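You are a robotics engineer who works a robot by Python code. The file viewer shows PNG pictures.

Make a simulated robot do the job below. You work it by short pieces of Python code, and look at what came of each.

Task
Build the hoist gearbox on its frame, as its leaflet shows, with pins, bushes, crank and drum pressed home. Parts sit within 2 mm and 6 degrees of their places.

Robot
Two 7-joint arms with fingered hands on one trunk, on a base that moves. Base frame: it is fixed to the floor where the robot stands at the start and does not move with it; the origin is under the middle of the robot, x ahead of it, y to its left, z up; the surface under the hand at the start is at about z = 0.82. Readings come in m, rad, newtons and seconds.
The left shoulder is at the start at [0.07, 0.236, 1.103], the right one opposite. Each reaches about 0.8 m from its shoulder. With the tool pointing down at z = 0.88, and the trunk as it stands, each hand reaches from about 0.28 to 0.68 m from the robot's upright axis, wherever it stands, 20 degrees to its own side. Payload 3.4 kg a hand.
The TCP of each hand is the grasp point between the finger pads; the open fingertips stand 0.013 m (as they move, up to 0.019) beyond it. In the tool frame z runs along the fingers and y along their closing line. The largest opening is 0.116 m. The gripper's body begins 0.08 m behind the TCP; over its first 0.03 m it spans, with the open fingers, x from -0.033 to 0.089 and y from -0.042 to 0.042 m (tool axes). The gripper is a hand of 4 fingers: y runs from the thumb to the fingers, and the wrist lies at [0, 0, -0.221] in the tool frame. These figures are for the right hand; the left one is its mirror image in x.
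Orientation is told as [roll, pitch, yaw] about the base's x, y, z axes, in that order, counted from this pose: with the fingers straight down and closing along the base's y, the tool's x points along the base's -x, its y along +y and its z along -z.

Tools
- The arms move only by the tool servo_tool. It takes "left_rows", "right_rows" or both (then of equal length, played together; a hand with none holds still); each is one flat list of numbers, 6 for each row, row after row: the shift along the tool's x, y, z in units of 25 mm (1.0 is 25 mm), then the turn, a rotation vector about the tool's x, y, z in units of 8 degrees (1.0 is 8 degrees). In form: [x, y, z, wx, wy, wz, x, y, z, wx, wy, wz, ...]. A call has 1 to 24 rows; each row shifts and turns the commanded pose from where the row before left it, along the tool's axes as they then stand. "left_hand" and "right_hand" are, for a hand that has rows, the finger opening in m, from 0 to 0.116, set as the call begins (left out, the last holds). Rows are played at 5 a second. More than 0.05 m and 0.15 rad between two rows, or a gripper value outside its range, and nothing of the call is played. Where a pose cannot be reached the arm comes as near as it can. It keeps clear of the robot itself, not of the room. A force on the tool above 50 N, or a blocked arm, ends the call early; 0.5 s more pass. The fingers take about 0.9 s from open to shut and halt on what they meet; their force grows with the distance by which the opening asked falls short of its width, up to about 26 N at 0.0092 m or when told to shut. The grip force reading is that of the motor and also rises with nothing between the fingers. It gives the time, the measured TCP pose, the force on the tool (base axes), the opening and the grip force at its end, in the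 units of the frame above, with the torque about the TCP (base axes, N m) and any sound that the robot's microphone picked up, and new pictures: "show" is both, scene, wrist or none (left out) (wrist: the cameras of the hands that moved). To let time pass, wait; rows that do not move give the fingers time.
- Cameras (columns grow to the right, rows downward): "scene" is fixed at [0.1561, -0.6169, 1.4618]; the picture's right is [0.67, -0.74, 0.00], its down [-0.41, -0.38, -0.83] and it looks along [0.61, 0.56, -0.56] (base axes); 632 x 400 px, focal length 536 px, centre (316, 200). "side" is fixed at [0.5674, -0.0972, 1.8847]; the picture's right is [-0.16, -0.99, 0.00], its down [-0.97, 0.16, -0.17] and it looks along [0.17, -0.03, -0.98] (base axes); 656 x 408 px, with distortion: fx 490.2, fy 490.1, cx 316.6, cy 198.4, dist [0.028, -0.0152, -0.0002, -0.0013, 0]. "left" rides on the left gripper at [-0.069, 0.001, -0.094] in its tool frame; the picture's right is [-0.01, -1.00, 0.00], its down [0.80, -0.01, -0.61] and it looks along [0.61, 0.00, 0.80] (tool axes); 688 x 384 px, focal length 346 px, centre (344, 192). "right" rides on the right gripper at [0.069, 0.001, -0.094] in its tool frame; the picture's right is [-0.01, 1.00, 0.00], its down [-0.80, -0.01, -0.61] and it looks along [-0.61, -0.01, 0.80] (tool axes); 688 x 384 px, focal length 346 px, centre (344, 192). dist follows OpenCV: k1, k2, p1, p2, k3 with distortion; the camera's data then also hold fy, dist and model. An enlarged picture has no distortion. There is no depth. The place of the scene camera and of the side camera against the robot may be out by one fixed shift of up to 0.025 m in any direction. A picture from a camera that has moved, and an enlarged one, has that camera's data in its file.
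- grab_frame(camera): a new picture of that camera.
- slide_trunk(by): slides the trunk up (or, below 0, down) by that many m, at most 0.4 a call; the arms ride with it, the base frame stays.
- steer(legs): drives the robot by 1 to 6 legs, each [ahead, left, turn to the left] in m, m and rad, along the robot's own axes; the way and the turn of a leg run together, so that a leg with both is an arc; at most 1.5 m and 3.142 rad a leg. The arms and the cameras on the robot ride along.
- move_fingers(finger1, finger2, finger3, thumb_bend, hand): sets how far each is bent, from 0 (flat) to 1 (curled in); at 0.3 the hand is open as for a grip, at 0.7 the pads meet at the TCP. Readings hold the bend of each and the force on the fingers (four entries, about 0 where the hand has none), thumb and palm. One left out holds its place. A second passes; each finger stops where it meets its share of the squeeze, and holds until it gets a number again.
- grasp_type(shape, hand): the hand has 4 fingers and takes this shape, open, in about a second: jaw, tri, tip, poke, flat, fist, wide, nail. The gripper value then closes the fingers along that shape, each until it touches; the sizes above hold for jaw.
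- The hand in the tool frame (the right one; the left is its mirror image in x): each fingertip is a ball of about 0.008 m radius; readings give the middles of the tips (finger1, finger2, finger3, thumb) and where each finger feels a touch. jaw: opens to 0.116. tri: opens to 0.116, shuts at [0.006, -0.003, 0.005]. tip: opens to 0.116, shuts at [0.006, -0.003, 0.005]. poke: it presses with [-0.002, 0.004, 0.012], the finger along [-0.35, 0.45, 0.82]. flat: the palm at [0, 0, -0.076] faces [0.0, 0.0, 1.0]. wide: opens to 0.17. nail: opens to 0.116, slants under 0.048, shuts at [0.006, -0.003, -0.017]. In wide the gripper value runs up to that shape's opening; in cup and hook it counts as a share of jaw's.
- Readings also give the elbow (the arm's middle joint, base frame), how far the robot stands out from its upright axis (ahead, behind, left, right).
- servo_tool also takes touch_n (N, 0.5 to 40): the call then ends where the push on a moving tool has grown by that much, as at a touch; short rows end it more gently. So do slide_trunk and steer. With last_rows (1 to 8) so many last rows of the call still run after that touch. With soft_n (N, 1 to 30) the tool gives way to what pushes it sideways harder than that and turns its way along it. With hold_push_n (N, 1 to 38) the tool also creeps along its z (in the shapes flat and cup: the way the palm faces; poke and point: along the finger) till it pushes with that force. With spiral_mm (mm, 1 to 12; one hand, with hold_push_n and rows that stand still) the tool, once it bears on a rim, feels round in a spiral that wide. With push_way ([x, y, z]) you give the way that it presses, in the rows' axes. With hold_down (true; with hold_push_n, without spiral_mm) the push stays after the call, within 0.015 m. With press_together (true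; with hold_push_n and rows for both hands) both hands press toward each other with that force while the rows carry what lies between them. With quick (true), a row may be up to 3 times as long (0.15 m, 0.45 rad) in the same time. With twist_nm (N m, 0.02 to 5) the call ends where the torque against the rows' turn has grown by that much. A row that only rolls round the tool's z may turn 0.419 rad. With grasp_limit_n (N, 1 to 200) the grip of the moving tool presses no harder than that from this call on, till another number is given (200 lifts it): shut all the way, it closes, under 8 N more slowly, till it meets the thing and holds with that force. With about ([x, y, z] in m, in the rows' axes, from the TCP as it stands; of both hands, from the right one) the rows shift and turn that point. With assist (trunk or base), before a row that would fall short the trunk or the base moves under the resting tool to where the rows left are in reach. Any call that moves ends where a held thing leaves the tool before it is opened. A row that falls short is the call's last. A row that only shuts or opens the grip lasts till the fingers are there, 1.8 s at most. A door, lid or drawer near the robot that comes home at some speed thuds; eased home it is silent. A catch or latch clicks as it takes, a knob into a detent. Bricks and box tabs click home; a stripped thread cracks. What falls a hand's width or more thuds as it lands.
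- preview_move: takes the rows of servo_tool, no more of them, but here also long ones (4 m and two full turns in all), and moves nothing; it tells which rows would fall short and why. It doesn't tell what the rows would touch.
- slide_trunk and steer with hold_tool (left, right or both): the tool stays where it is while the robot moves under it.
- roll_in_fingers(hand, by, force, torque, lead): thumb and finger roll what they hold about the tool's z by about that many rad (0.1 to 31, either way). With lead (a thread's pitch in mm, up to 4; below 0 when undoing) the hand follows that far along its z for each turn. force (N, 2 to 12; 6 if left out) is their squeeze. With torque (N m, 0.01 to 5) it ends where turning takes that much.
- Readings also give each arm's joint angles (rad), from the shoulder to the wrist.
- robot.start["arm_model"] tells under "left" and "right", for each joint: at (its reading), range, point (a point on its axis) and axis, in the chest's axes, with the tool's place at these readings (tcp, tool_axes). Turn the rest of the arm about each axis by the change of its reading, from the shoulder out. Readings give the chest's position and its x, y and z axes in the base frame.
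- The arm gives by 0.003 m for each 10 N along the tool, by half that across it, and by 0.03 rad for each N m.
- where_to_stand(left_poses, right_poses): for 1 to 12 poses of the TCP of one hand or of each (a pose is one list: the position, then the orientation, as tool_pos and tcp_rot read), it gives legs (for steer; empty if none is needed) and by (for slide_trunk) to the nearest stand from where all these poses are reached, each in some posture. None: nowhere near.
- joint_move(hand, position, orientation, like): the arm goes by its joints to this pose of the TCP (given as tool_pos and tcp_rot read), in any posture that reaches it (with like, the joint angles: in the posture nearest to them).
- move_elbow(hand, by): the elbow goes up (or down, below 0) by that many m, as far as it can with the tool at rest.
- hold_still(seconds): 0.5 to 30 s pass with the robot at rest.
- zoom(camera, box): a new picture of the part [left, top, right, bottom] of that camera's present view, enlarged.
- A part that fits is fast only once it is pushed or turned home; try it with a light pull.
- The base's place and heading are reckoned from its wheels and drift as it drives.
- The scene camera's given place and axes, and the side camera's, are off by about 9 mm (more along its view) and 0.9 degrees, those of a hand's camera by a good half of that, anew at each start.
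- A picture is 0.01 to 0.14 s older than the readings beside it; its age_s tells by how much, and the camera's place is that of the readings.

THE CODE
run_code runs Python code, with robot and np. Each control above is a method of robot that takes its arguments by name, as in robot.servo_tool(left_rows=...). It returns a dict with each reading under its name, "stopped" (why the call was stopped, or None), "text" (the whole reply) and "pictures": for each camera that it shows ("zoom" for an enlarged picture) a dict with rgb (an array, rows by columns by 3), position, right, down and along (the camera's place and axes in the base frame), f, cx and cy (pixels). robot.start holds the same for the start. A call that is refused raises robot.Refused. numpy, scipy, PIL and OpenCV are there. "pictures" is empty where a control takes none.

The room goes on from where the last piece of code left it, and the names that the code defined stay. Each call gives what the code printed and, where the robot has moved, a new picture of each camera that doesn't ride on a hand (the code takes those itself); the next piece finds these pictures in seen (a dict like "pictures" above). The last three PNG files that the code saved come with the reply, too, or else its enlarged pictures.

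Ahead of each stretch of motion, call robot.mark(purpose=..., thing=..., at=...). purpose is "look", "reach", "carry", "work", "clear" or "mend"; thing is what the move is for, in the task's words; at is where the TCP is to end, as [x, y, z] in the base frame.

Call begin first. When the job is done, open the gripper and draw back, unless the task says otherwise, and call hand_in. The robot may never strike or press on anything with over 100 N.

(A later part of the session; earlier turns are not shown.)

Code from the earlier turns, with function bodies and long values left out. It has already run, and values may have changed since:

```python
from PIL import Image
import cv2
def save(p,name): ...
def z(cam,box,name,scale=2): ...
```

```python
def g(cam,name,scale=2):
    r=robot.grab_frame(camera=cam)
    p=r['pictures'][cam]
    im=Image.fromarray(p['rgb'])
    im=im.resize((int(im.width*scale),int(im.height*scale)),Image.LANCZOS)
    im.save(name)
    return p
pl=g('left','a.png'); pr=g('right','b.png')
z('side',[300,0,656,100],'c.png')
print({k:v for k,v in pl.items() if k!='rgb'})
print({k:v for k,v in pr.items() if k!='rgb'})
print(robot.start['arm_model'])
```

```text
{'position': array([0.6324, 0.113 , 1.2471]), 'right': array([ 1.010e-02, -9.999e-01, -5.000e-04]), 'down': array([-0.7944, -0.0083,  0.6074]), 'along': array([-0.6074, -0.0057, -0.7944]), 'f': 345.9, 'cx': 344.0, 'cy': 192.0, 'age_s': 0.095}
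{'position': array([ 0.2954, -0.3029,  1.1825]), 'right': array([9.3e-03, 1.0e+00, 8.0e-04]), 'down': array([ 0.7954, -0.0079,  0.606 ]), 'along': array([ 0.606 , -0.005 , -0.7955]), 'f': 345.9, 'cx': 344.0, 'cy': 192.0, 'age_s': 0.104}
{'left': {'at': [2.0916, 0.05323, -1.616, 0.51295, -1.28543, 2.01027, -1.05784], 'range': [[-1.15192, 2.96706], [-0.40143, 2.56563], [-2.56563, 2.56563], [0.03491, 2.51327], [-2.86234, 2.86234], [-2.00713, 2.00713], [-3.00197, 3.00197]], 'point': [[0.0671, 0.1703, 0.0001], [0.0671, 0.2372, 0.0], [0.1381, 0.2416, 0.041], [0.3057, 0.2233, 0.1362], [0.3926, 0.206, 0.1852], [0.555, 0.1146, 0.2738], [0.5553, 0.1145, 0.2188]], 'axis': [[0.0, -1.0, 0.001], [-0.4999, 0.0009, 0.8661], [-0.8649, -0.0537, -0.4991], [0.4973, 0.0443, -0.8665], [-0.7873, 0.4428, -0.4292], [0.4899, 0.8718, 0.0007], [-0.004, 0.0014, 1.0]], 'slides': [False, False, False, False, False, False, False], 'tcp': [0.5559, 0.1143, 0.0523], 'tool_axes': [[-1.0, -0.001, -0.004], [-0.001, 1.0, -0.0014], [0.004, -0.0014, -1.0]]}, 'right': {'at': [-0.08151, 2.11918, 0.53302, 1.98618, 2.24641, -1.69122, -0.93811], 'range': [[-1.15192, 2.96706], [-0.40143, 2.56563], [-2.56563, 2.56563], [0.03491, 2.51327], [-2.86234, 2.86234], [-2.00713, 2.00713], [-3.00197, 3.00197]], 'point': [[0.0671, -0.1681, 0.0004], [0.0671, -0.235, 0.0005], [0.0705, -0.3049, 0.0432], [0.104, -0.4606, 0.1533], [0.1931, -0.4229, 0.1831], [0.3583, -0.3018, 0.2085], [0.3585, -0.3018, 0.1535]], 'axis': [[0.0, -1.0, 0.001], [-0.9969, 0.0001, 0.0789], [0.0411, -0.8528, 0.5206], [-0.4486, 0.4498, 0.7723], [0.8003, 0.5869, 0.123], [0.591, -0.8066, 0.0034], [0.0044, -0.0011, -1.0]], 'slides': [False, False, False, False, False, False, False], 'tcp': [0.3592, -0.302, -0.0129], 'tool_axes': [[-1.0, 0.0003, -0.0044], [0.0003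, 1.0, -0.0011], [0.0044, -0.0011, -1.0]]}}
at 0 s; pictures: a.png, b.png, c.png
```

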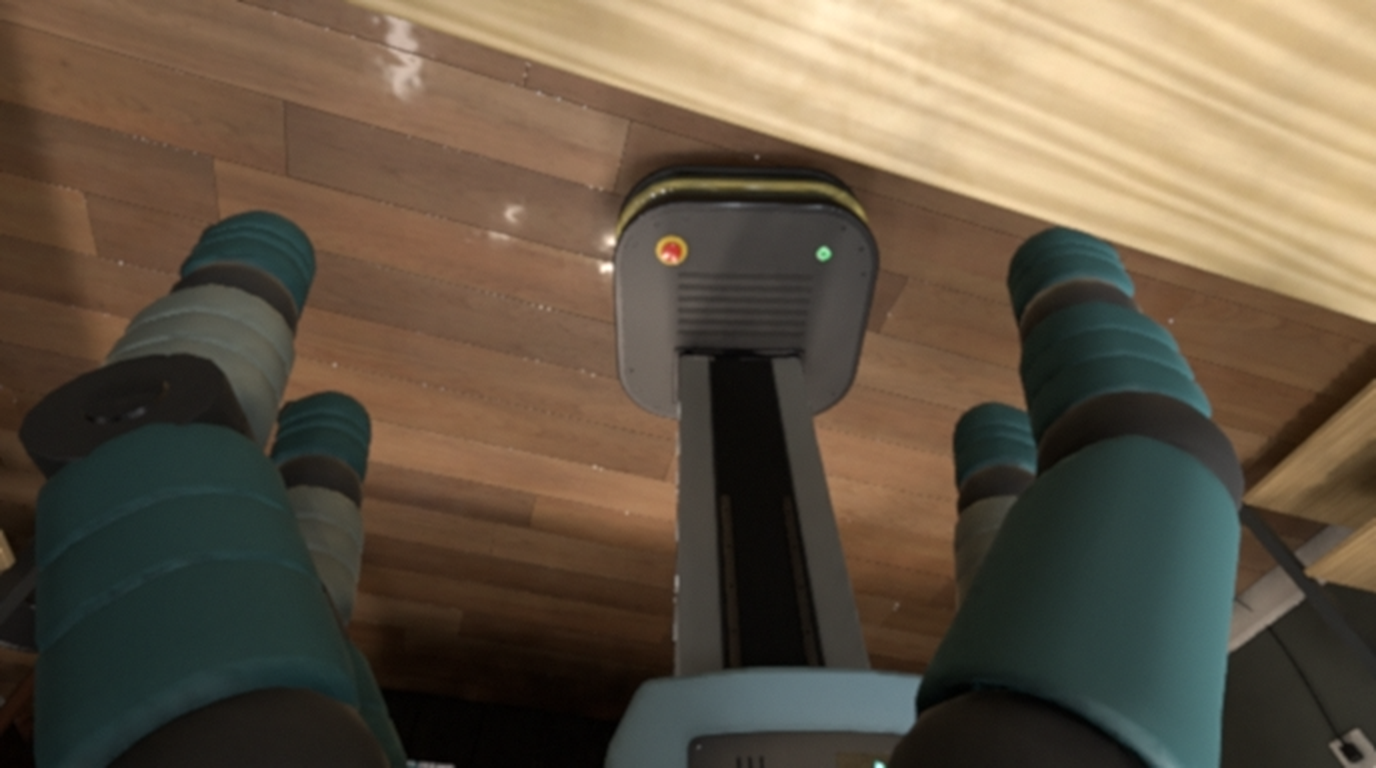

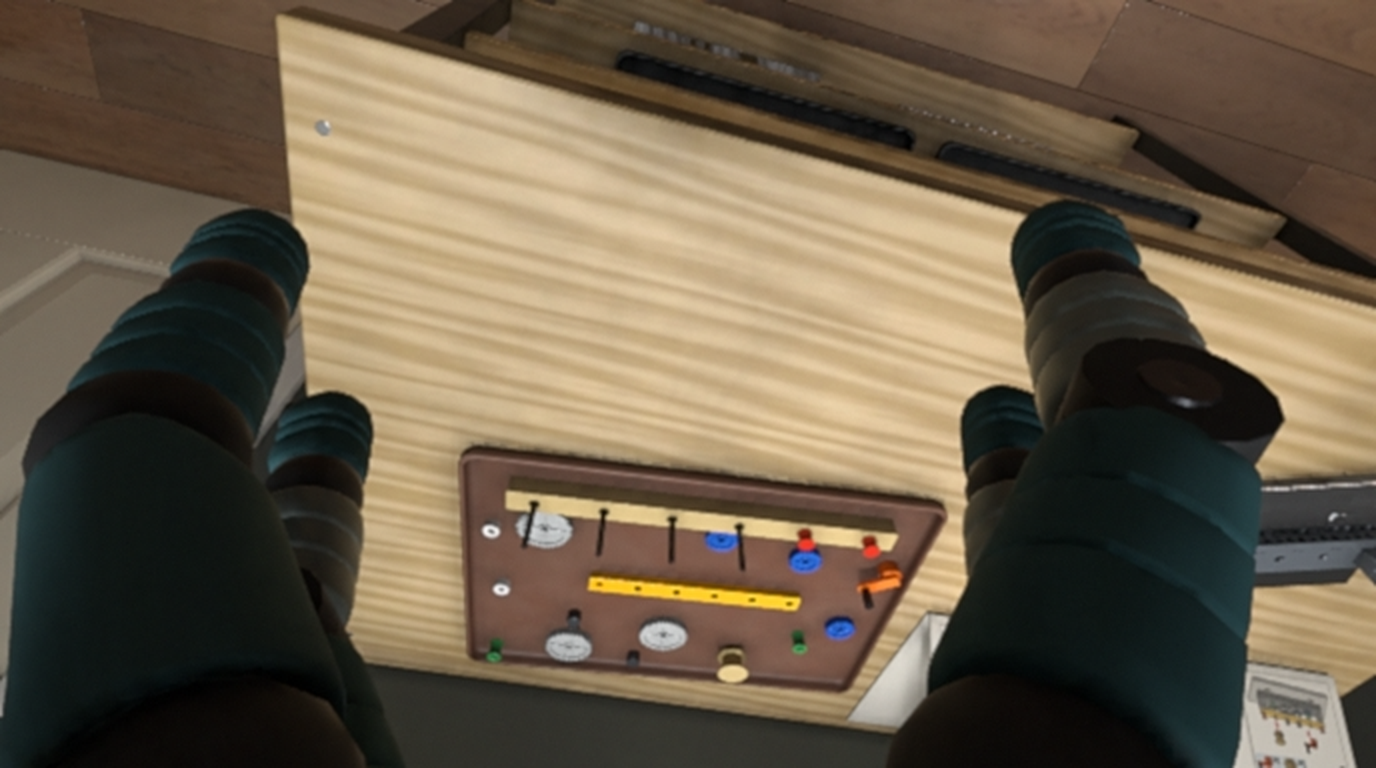

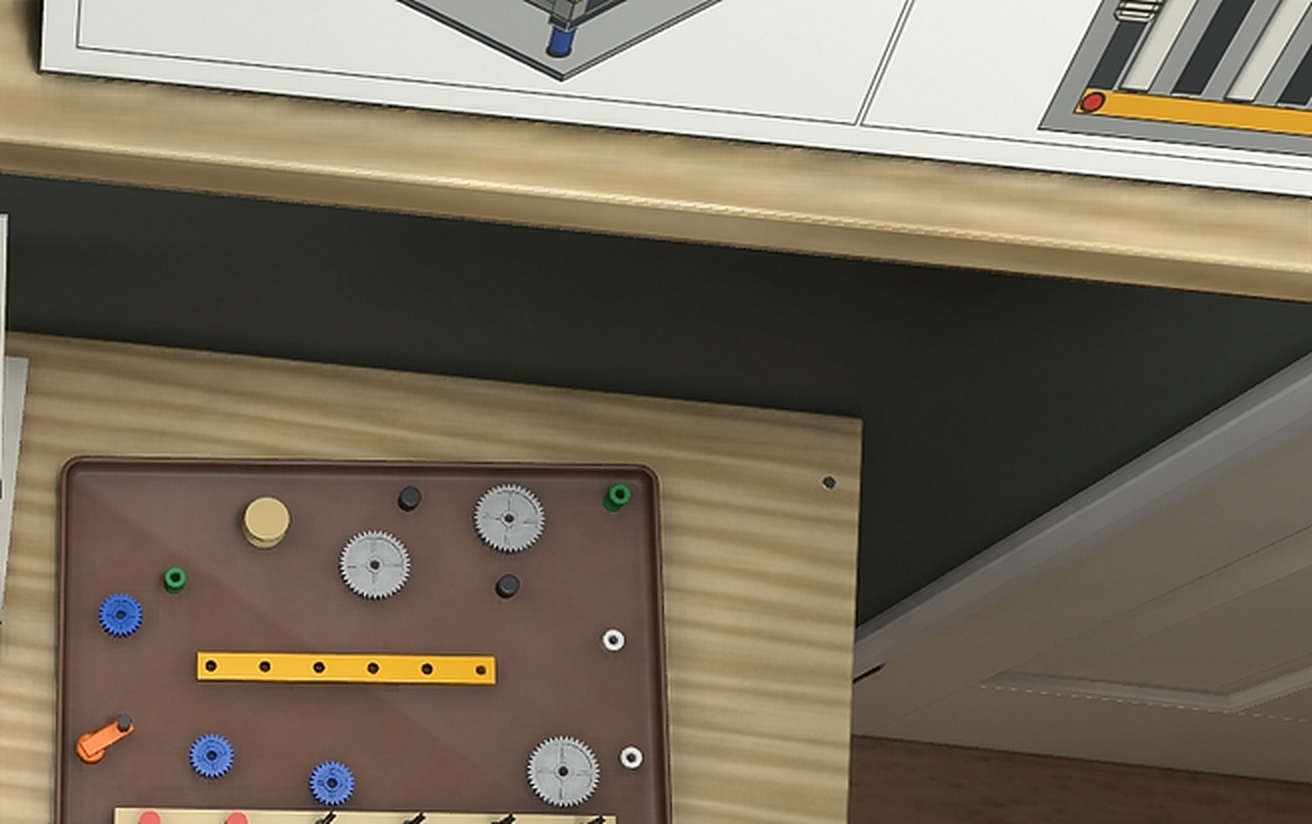

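```python
def ray(p,u,v):
    x=(u-p['cx'])/p['f']; y=(v-p['cy'])/p.get('fy',p['f'])
    if 'dist' in p and p['dist'] is not None:
        K=np.array([[p['f'],0,p['cx']],[0,p.get('fy',p['f']),p['cy']],[0,0,1]])
        x,y=cv2.undistortPoints(np.array([[[u,v]]],float),K,np.array(p['dist'],float))[0,0]
    d=np.array(p['along'])+x*np.array(p['right'])+y*np.array(p['down'])
    return np.array(p['position']),d/np.linalg.norm(d)
def onz(p,u,v,zz):
    o,d=ray(p,u,v); return o+d*(zz-o[2])/d[2]
def proj(p,X):
    q=np.array(X)-p['position']; w=q@p['along']
    return np.array([p['cx']+p['f']*(q@p['right'])/w,p['cy']+p['f']*(q@p['down'])/w])
def tri(rs):
    A=np.zeros((3,3));b=np.zeros(3)
    for o,d in rs:
        M=np.eye(3)-np.outer(d,d);A+=M;b+=M@o
    X=np.linalg.solve(A,b)
    return X,[np.linalg.norm(np.cross(X-o,d)) for o,d in rs]
S0=robot.start['pictures']['side']; C0=robot.start['pictures']['scene']
print({k:v for k,v in S0.items() if k!='rgb'})
for n,(u,v) in dict(tl=(62,298),tr=(524,351),fr=(533,98),frame=(204,222),green2=(467,119),drum=(372,127),crank=(326,186),ax4=(458,209),leafL=(110,148),leafR=(299,163)).items():
    print(n,onz(S0,u,v,0.82).round(3))
z('right',[120,0,688,200],'a.png')
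z('scene',[100,230,330,400],'b.png')
z('side',[0,230,656,408],'c.png')
```

```text
{'position': array([ 0.5674, -0.0972,  1.8847]), 'right': array([-0.1606, -0.987 ,  0.    ]), 'down': array([-0.9721,  0.1581, -0.1731]), 'along': array([ 0.1708, -0.0278, -0.9849]), 'f': 490.2, 'cx': 316.6, 'cy': 198.4, 'fy': 490.1, 'dist': array([ 0.028 , -0.0152, -0.0002, -0.0013,  0.    ]), 'model': 'radial', 'age_s': 0.103}
tl [0.627 0.437 0.82 ]
tr [ 0.364 -0.502  0.82 ]
fr [ 0.902 -0.651  0.82 ]
frame [0.74  0.124 0.82 ]
green2 [ 0.877 -0.493  0.82 ]
drum [ 0.894 -0.277  0.82 ]
crank [ 0.776 -0.152  0.82 ]
ax4 [ 0.679 -0.43   0.82 ]
leafL [0.939 0.309 0.82 ]
leafR [ 0.838 -0.101  0.82 ]
at 0 s; pictures: a.png, b.png, c.png
```

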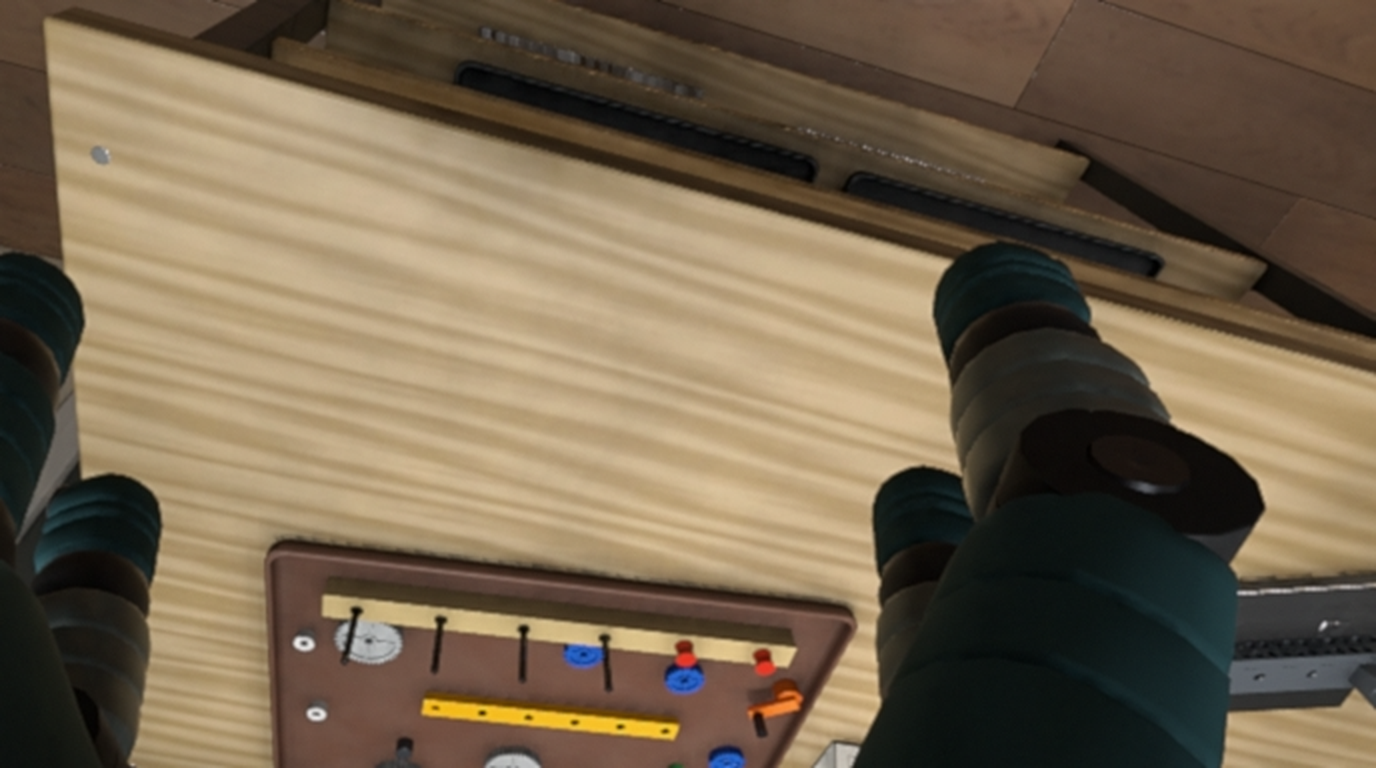

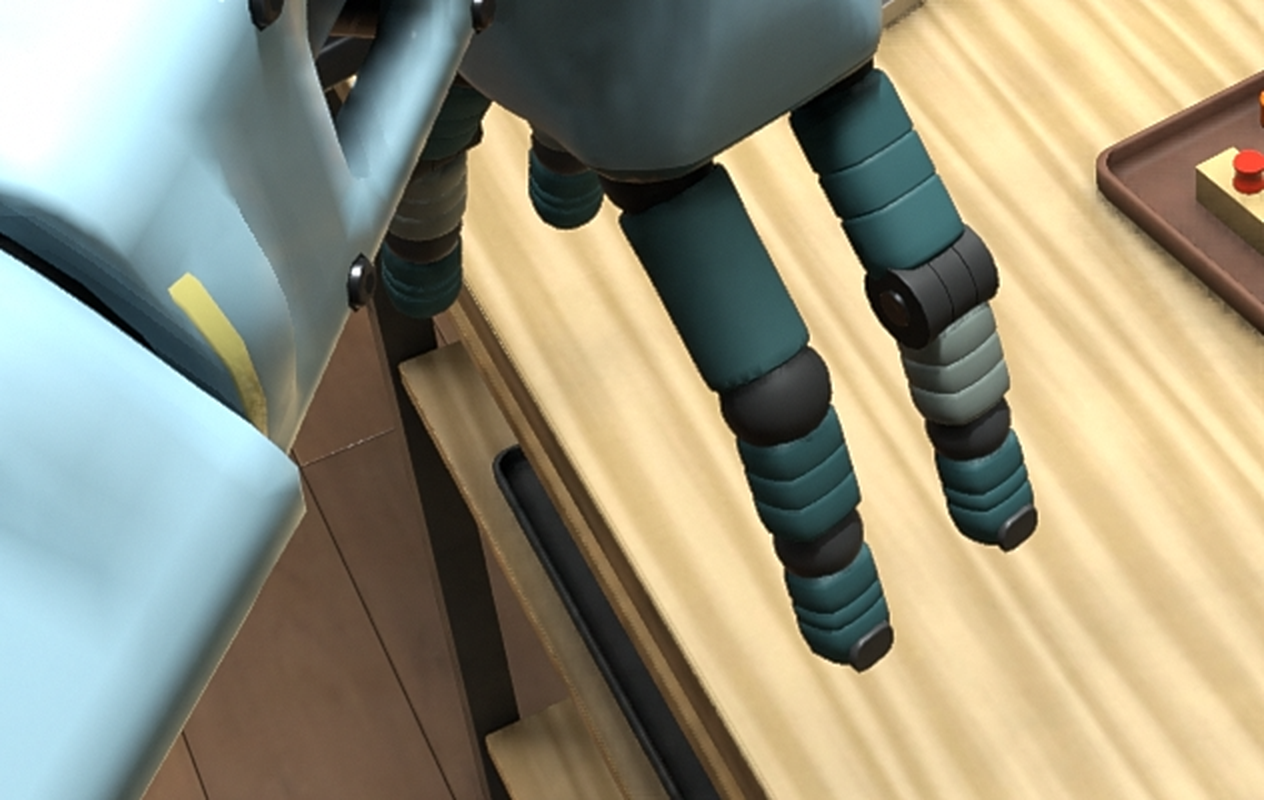

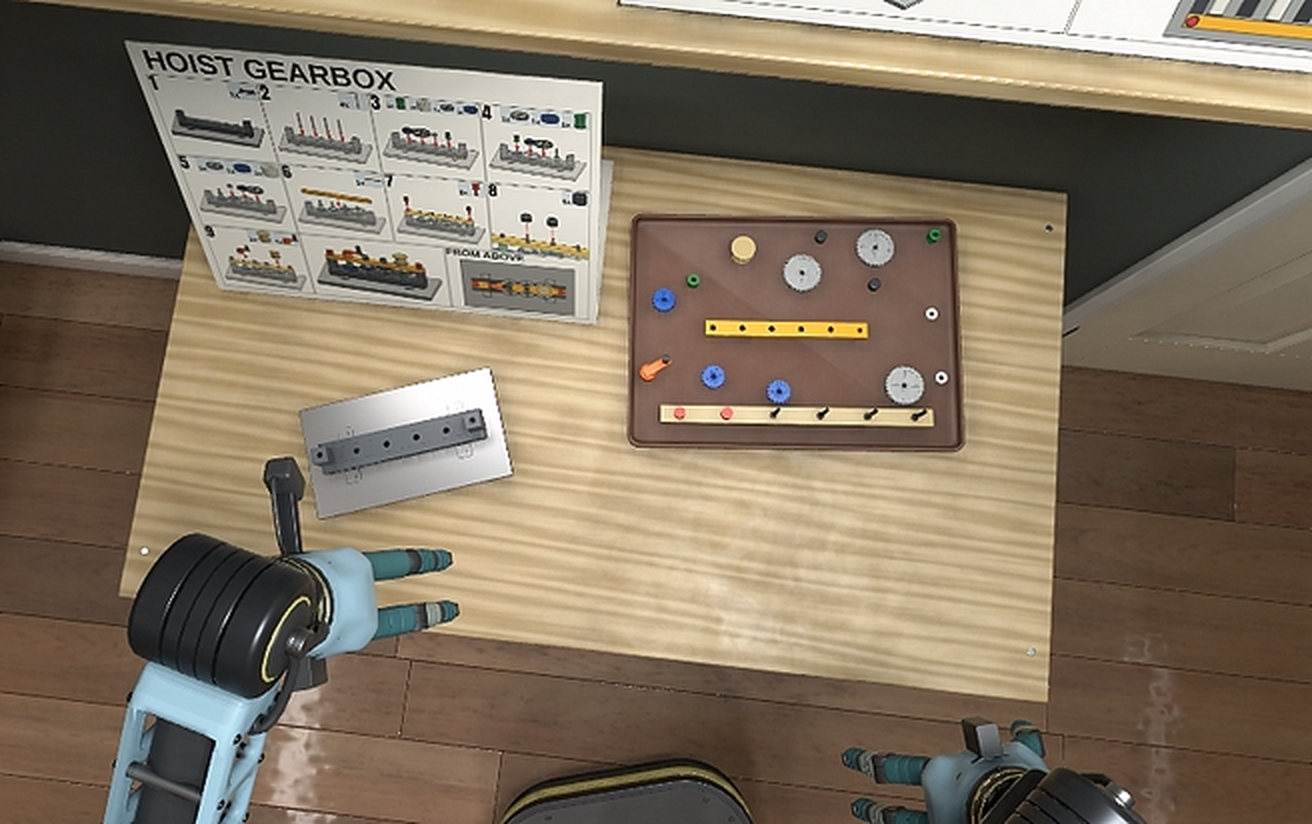

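```python
zr=robot.zoom(camera='right',box=[120,0,688,200])['pictures']['zoom']
zs=robot.zoom(camera='scene',box=[100,230,330,400])['pictures']['zoom']
print('low shelf',tri([ray(zr,1089/2,158/2),ray(zs,487/2,737/2)]))
print('mid shelf',tri([ray(zr,1267/2,262/2),ray(zs,400/2,366/2)]))
print('table corner',tri([ray(zr,45/2,20/2),ray(S0,524,351)]))
print('screw',tri([ray(zr,100/2,155/2),ray(S0,515.5,326)]))
n=np.array([0.963,-0.269,0])
for zz in (0.1,0.15,0.2,0.25,0.3,0.35):
    print(zz,onz(zr,1089/2,158/2,zz).round(3),onz(zr,1089/2,158/2,zz)@n, onz(zr,700/2,20/2,zz)@n, 'base front',onz(S0,340,381,zz).round(3))
print('table edge',onz(S0,62,298,0.82)@n,onz(S0,524,351,0.82)@n, onz(S0,533,98,0.82)@n)
for zz in (1.3,1.4,1.5,1.6): print(zz,onz(S0,300,38,zz)@n,onz(S0,656,64,zz)@n)
z('scene',[480,0,632,150],'a.png')
z('left',[280,60,470,230],'b.png')
```

```text
low shelf (array([ 0.74571529,  0.59223406, -0.22416352]), [np.float64(0.008002449720824716), np.float64(0.008002449720825002)])
mid shelf (array([ 0.88485737,  0.88416521, -0.12023887]), [np.float64(0.008140925022221133), np.float64(0.008140925022221145)])
table corner (array([ 0.35826366, -0.51394132,  0.78661534]), [np.float64(0.000455310554878633), np.float64(0.0004553105548786587)])
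screw (array([ 0.41255044, -0.5059885 ,  0.792518  ]), [np.float64(0.00037966058928181283), np.float64(0.00037966058928188537)])
0.1 [0.636 0.389 0.1  ] 0.5083419872555038 0.48998072958966915 base front [ 0.231 -0.125  0.1  ]
0.15 [0.621 0.357 0.15 ] 0.501765004010446 0.48425184138691313 base front [ 0.24  -0.124  0.15 ]
0.2 [0.605 0.325 0.2  ] 0.4951880207653881 0.478522953184157 base front [ 0.25  -0.123  0.2  ]
0.25 [0.589 0.293 0.25 ] 0.4886110375203301 0.4727940649814009 base front [ 0.259 -0.122  0.25 ]
0.3 [0.573 0.261 0.3  ] 0.4820340542752723 0.4670651767786448 base front [ 0.269 -0.122  0.3  ]
0.35 [0.558 0.229 0.35 ] 0.47545707103021423 0.46133628857588876 base front [ 0.278 -0.121  0.35 ]
table edge 0.48654507351174014 0.48590321714448537 1.0436823044602723
1.3 0.8795893771739092 0.8929653087292743
1.4 0.8270775972570444 0.838165871628321
1.5 0.7745658173401794 0.7833664345273676
1.6 0.7220540374233144 0.7285669974264141
at 0 s; pictures: a.png, b.png
```

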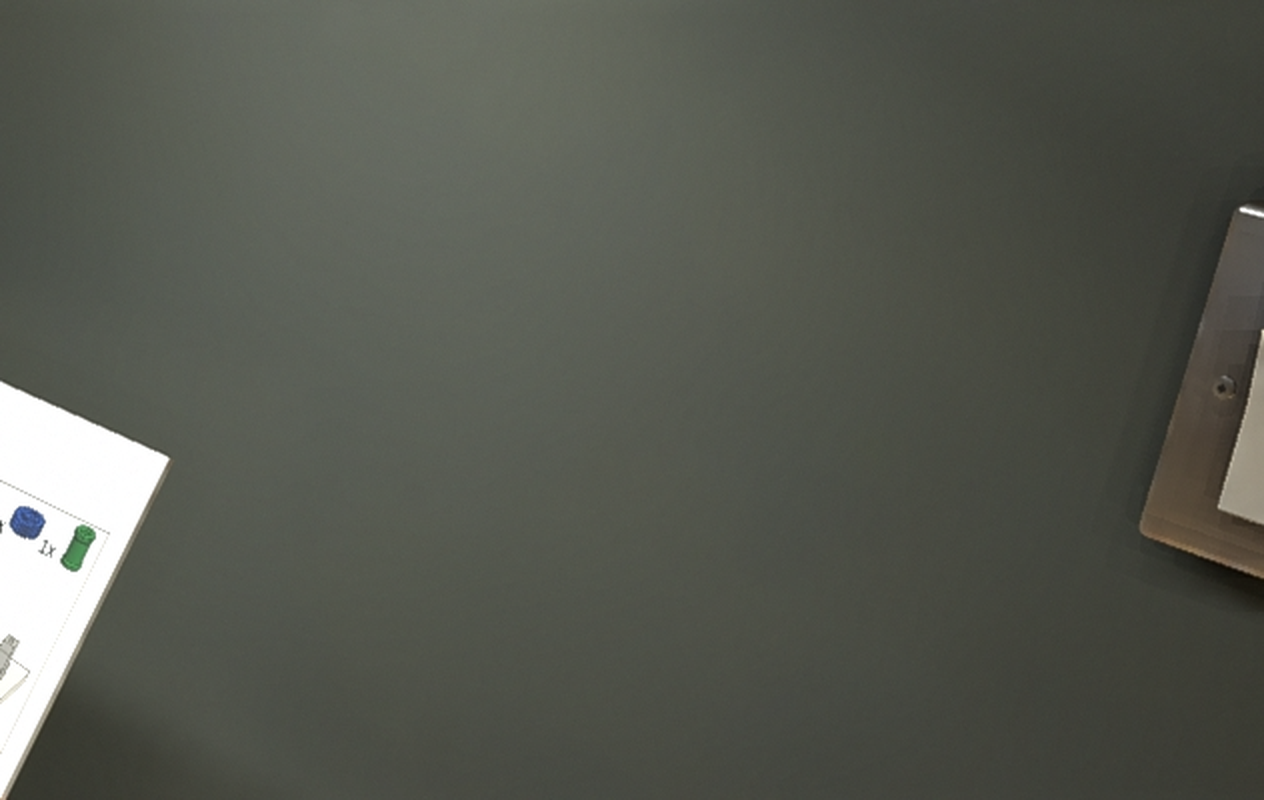

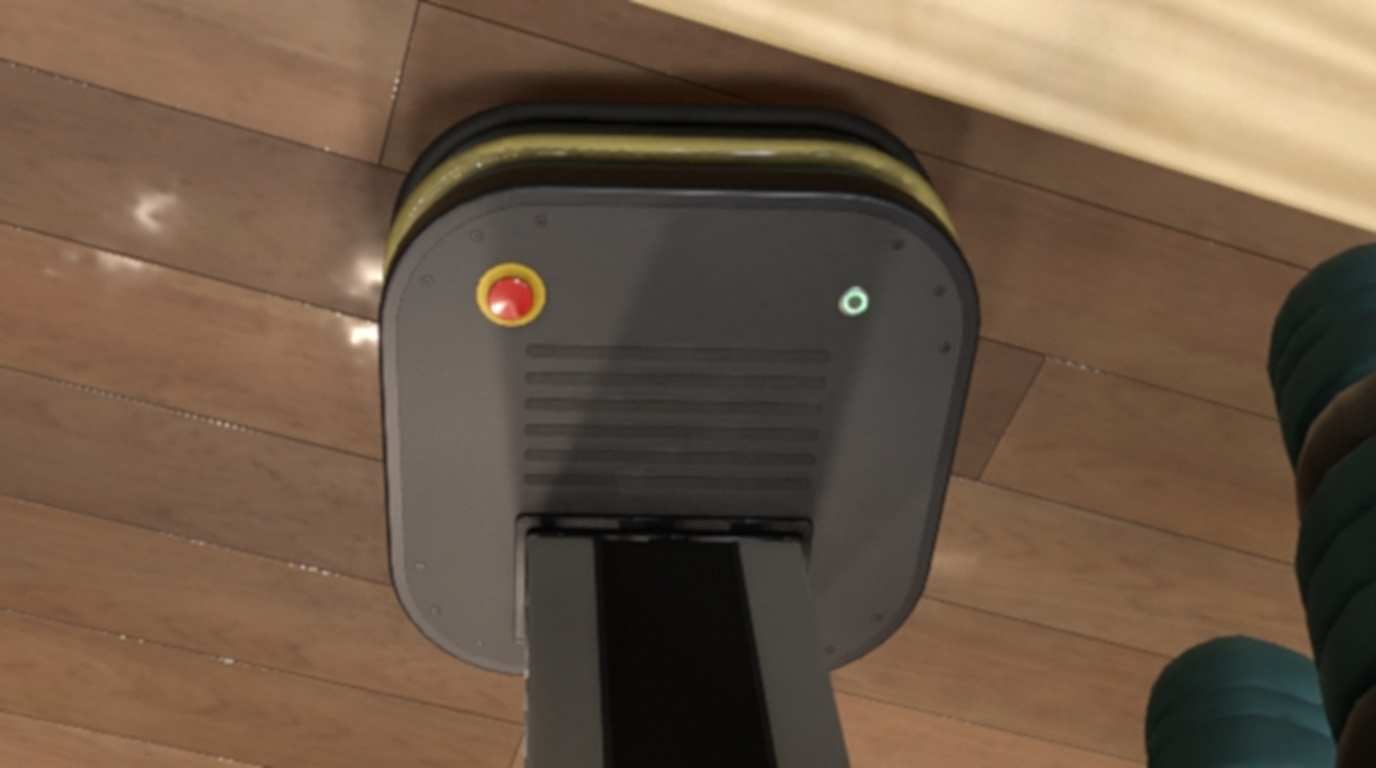

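```python
z('side',[345,150,445,212],'a.png')
z('scene',[385,280,485,370],'b.png')
z('scene',[330,228,410,290],'c.png')
```

```text
at 0 s; pictures: a.png, b.png, c.png
```

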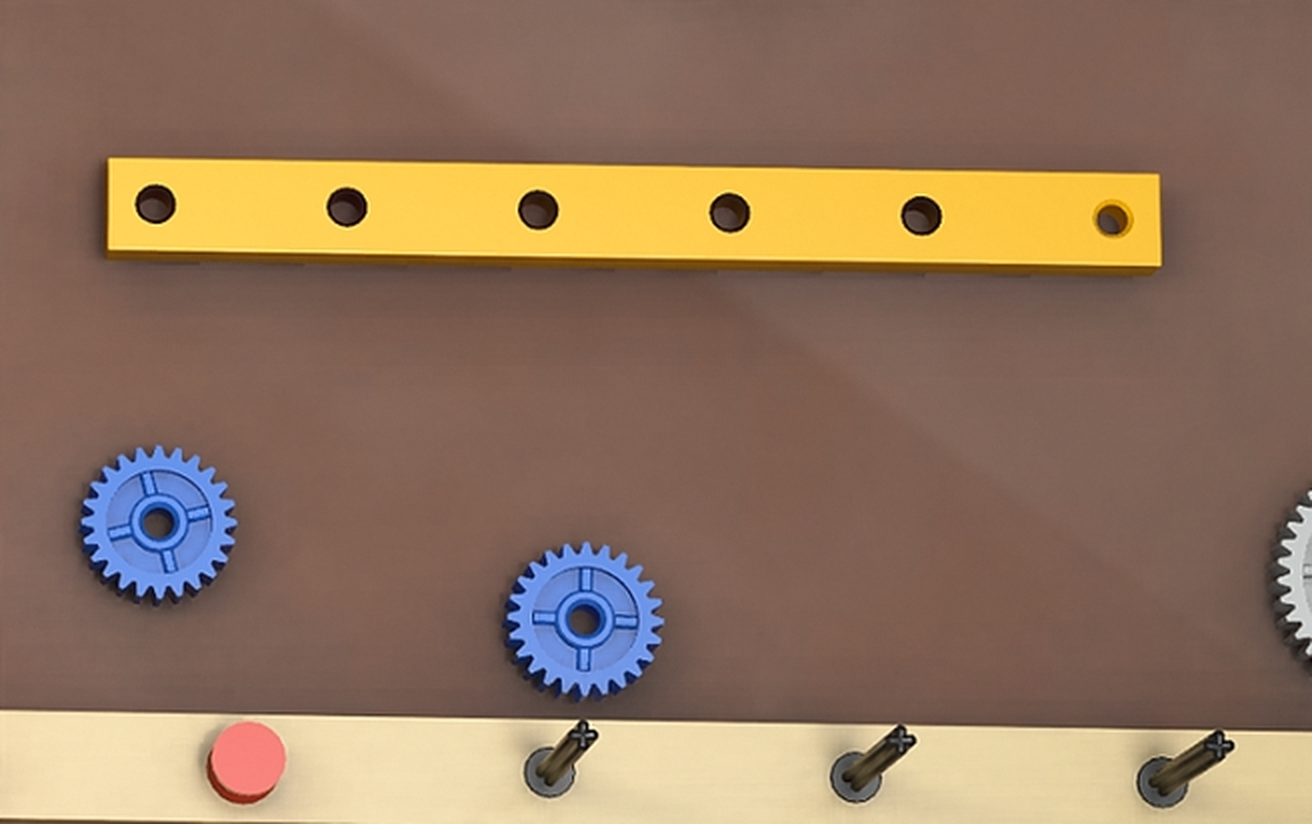

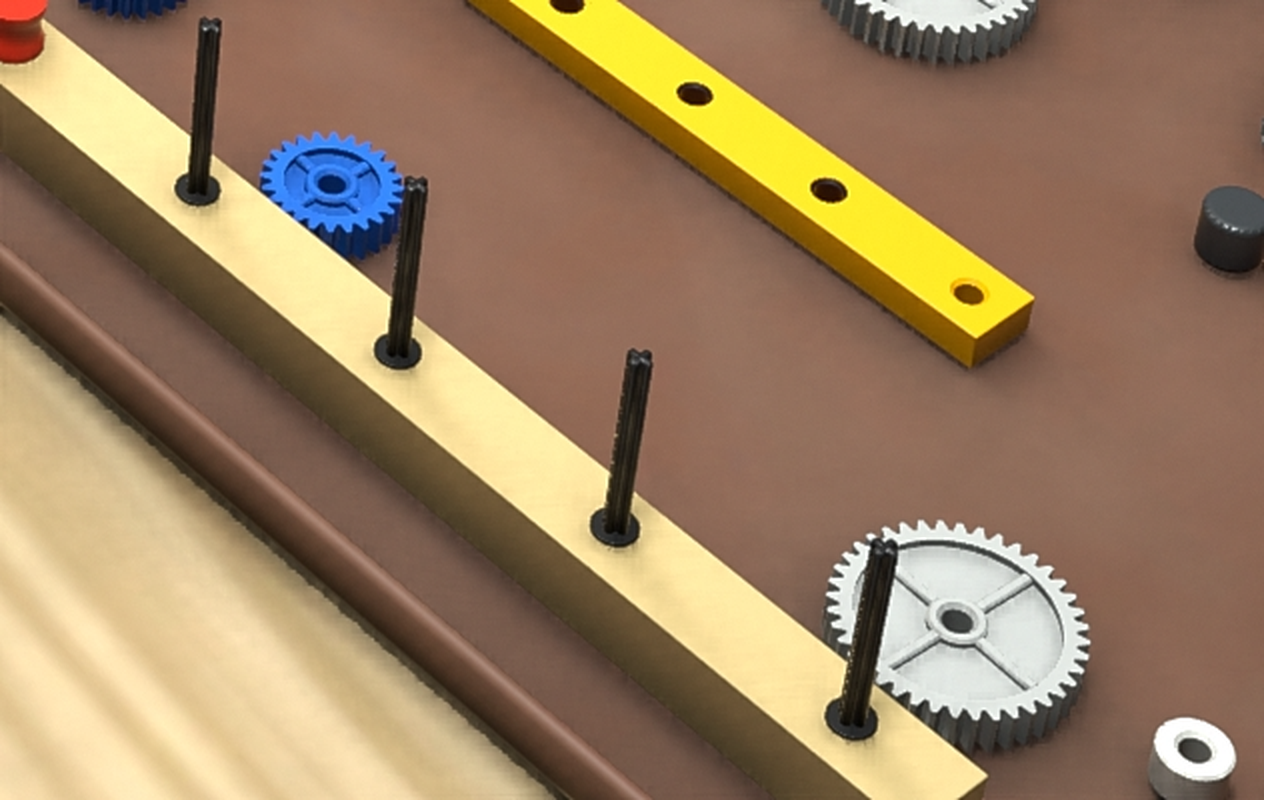

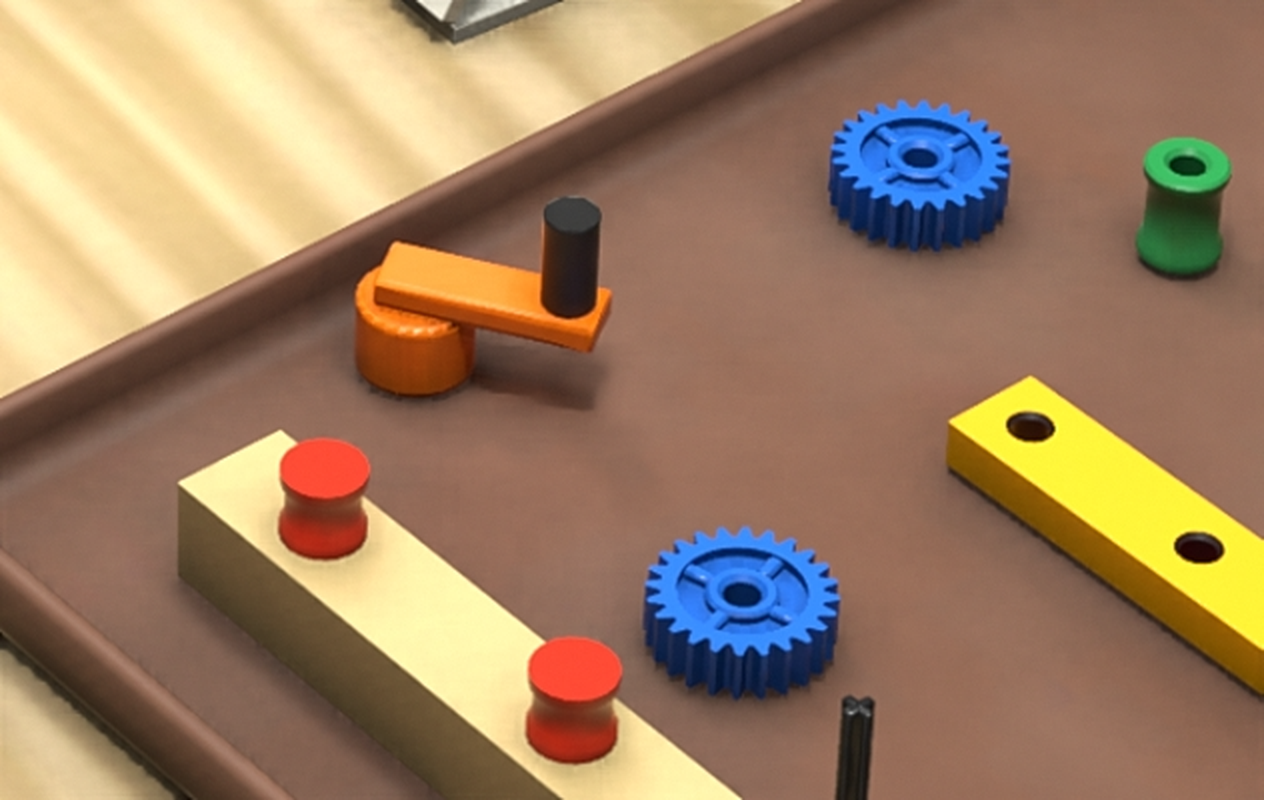

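```python
z('side',[148,96,194,124],'a.png')
z('side',[82,50,138,82],'b.png')
z('side',[155,200,250,240],'c.png')
```

```text
at 0 s; pictures: a.png, b.png, c.png
```

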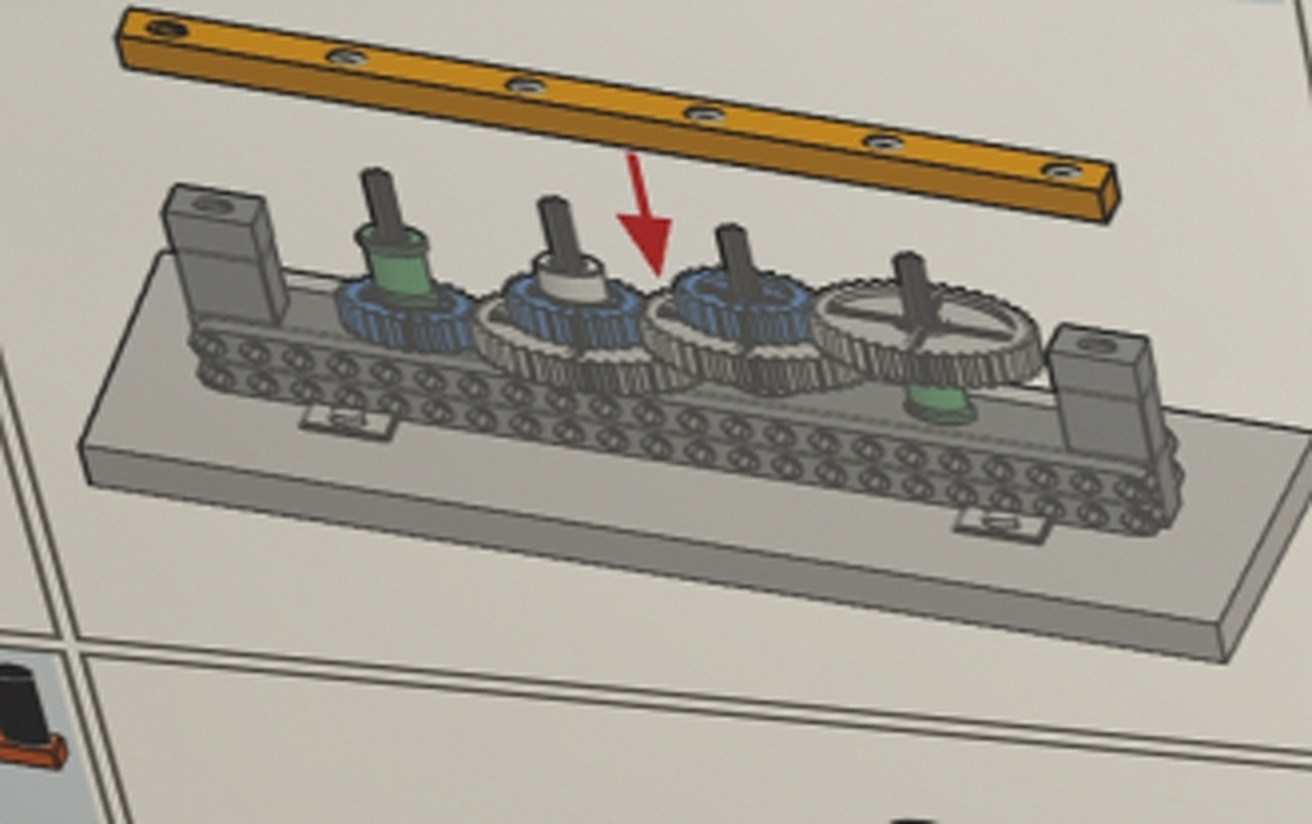

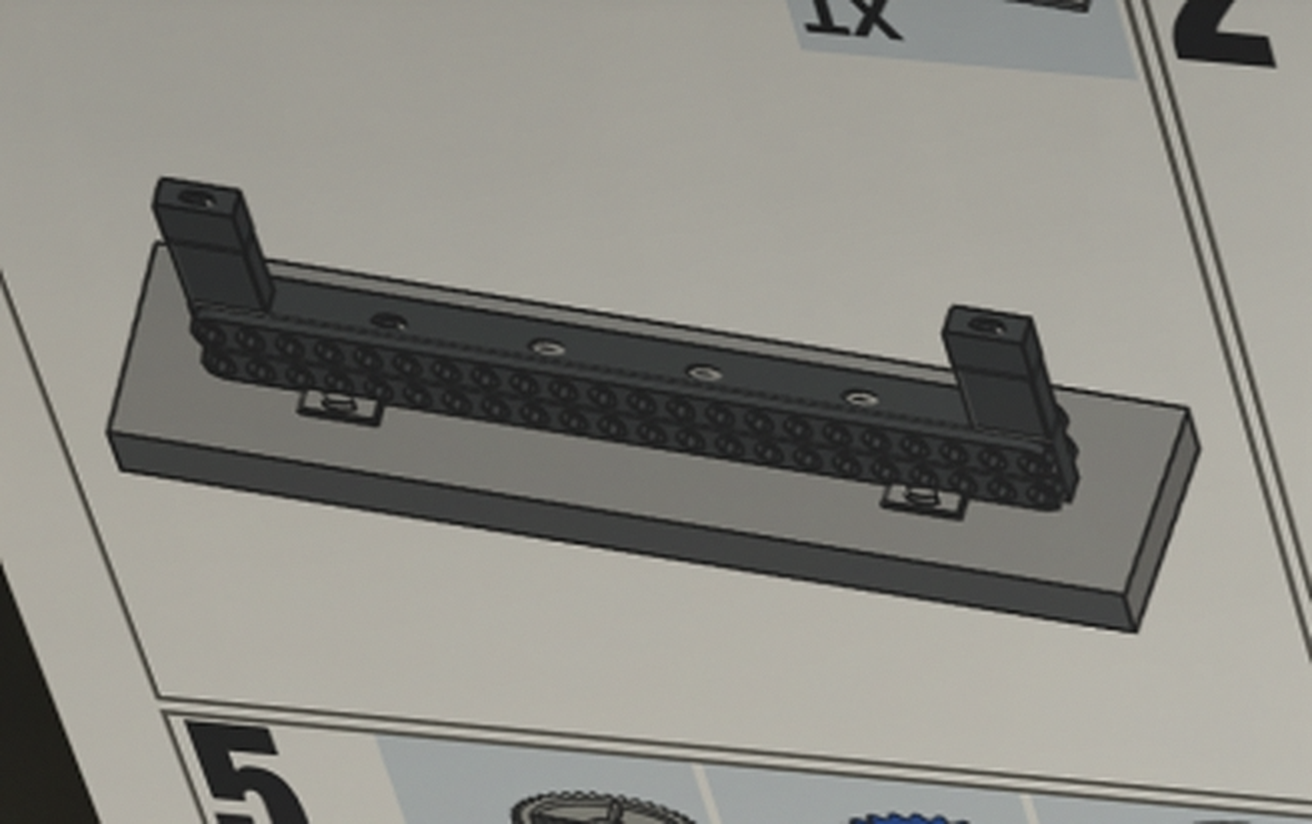

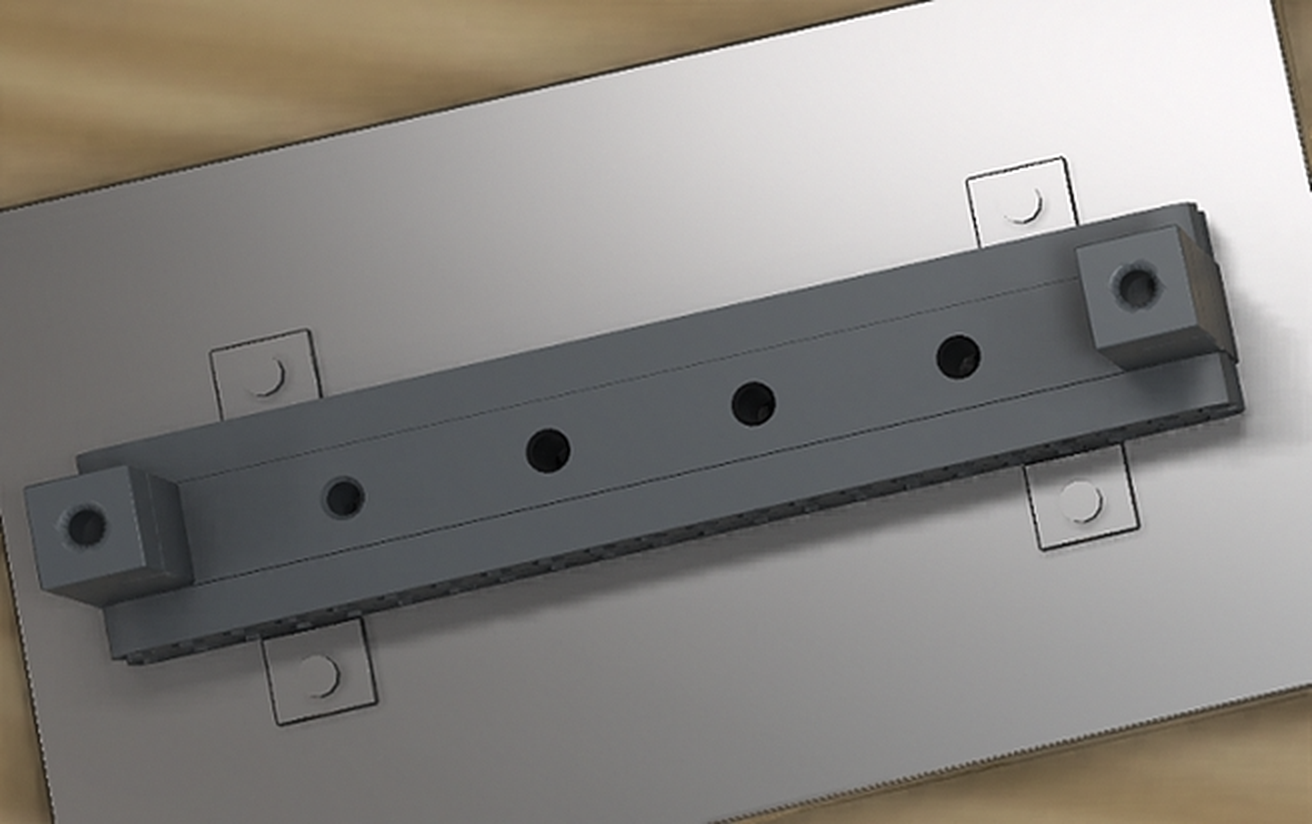

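```python
Z={}
Z['sA']=robot.zoom(camera='side',box=[345,150,445,212])['pictures']['zoom']
Z['cB']=robot.zoom(camera='scene',box=[385,280,485,370])['pictures']['zoom']
Z['cC']=robot.zoom(camera='scene',box=[330,228,410,290])['pictures']['zoom']
Z['sF']=robot.zoom(camera='side',box=[155,200,250,240])['pictures']['zoom']
Z['sB']=z('side',[385,108,485,170],'a.png')
Z['sC']=z('side',[312,112,412,174],'b.png')
Z['sD']=z('side',[400,165,500,227],'c.png')
```

```text
at 0 s; pictures: a.png, b.png, c.png
```

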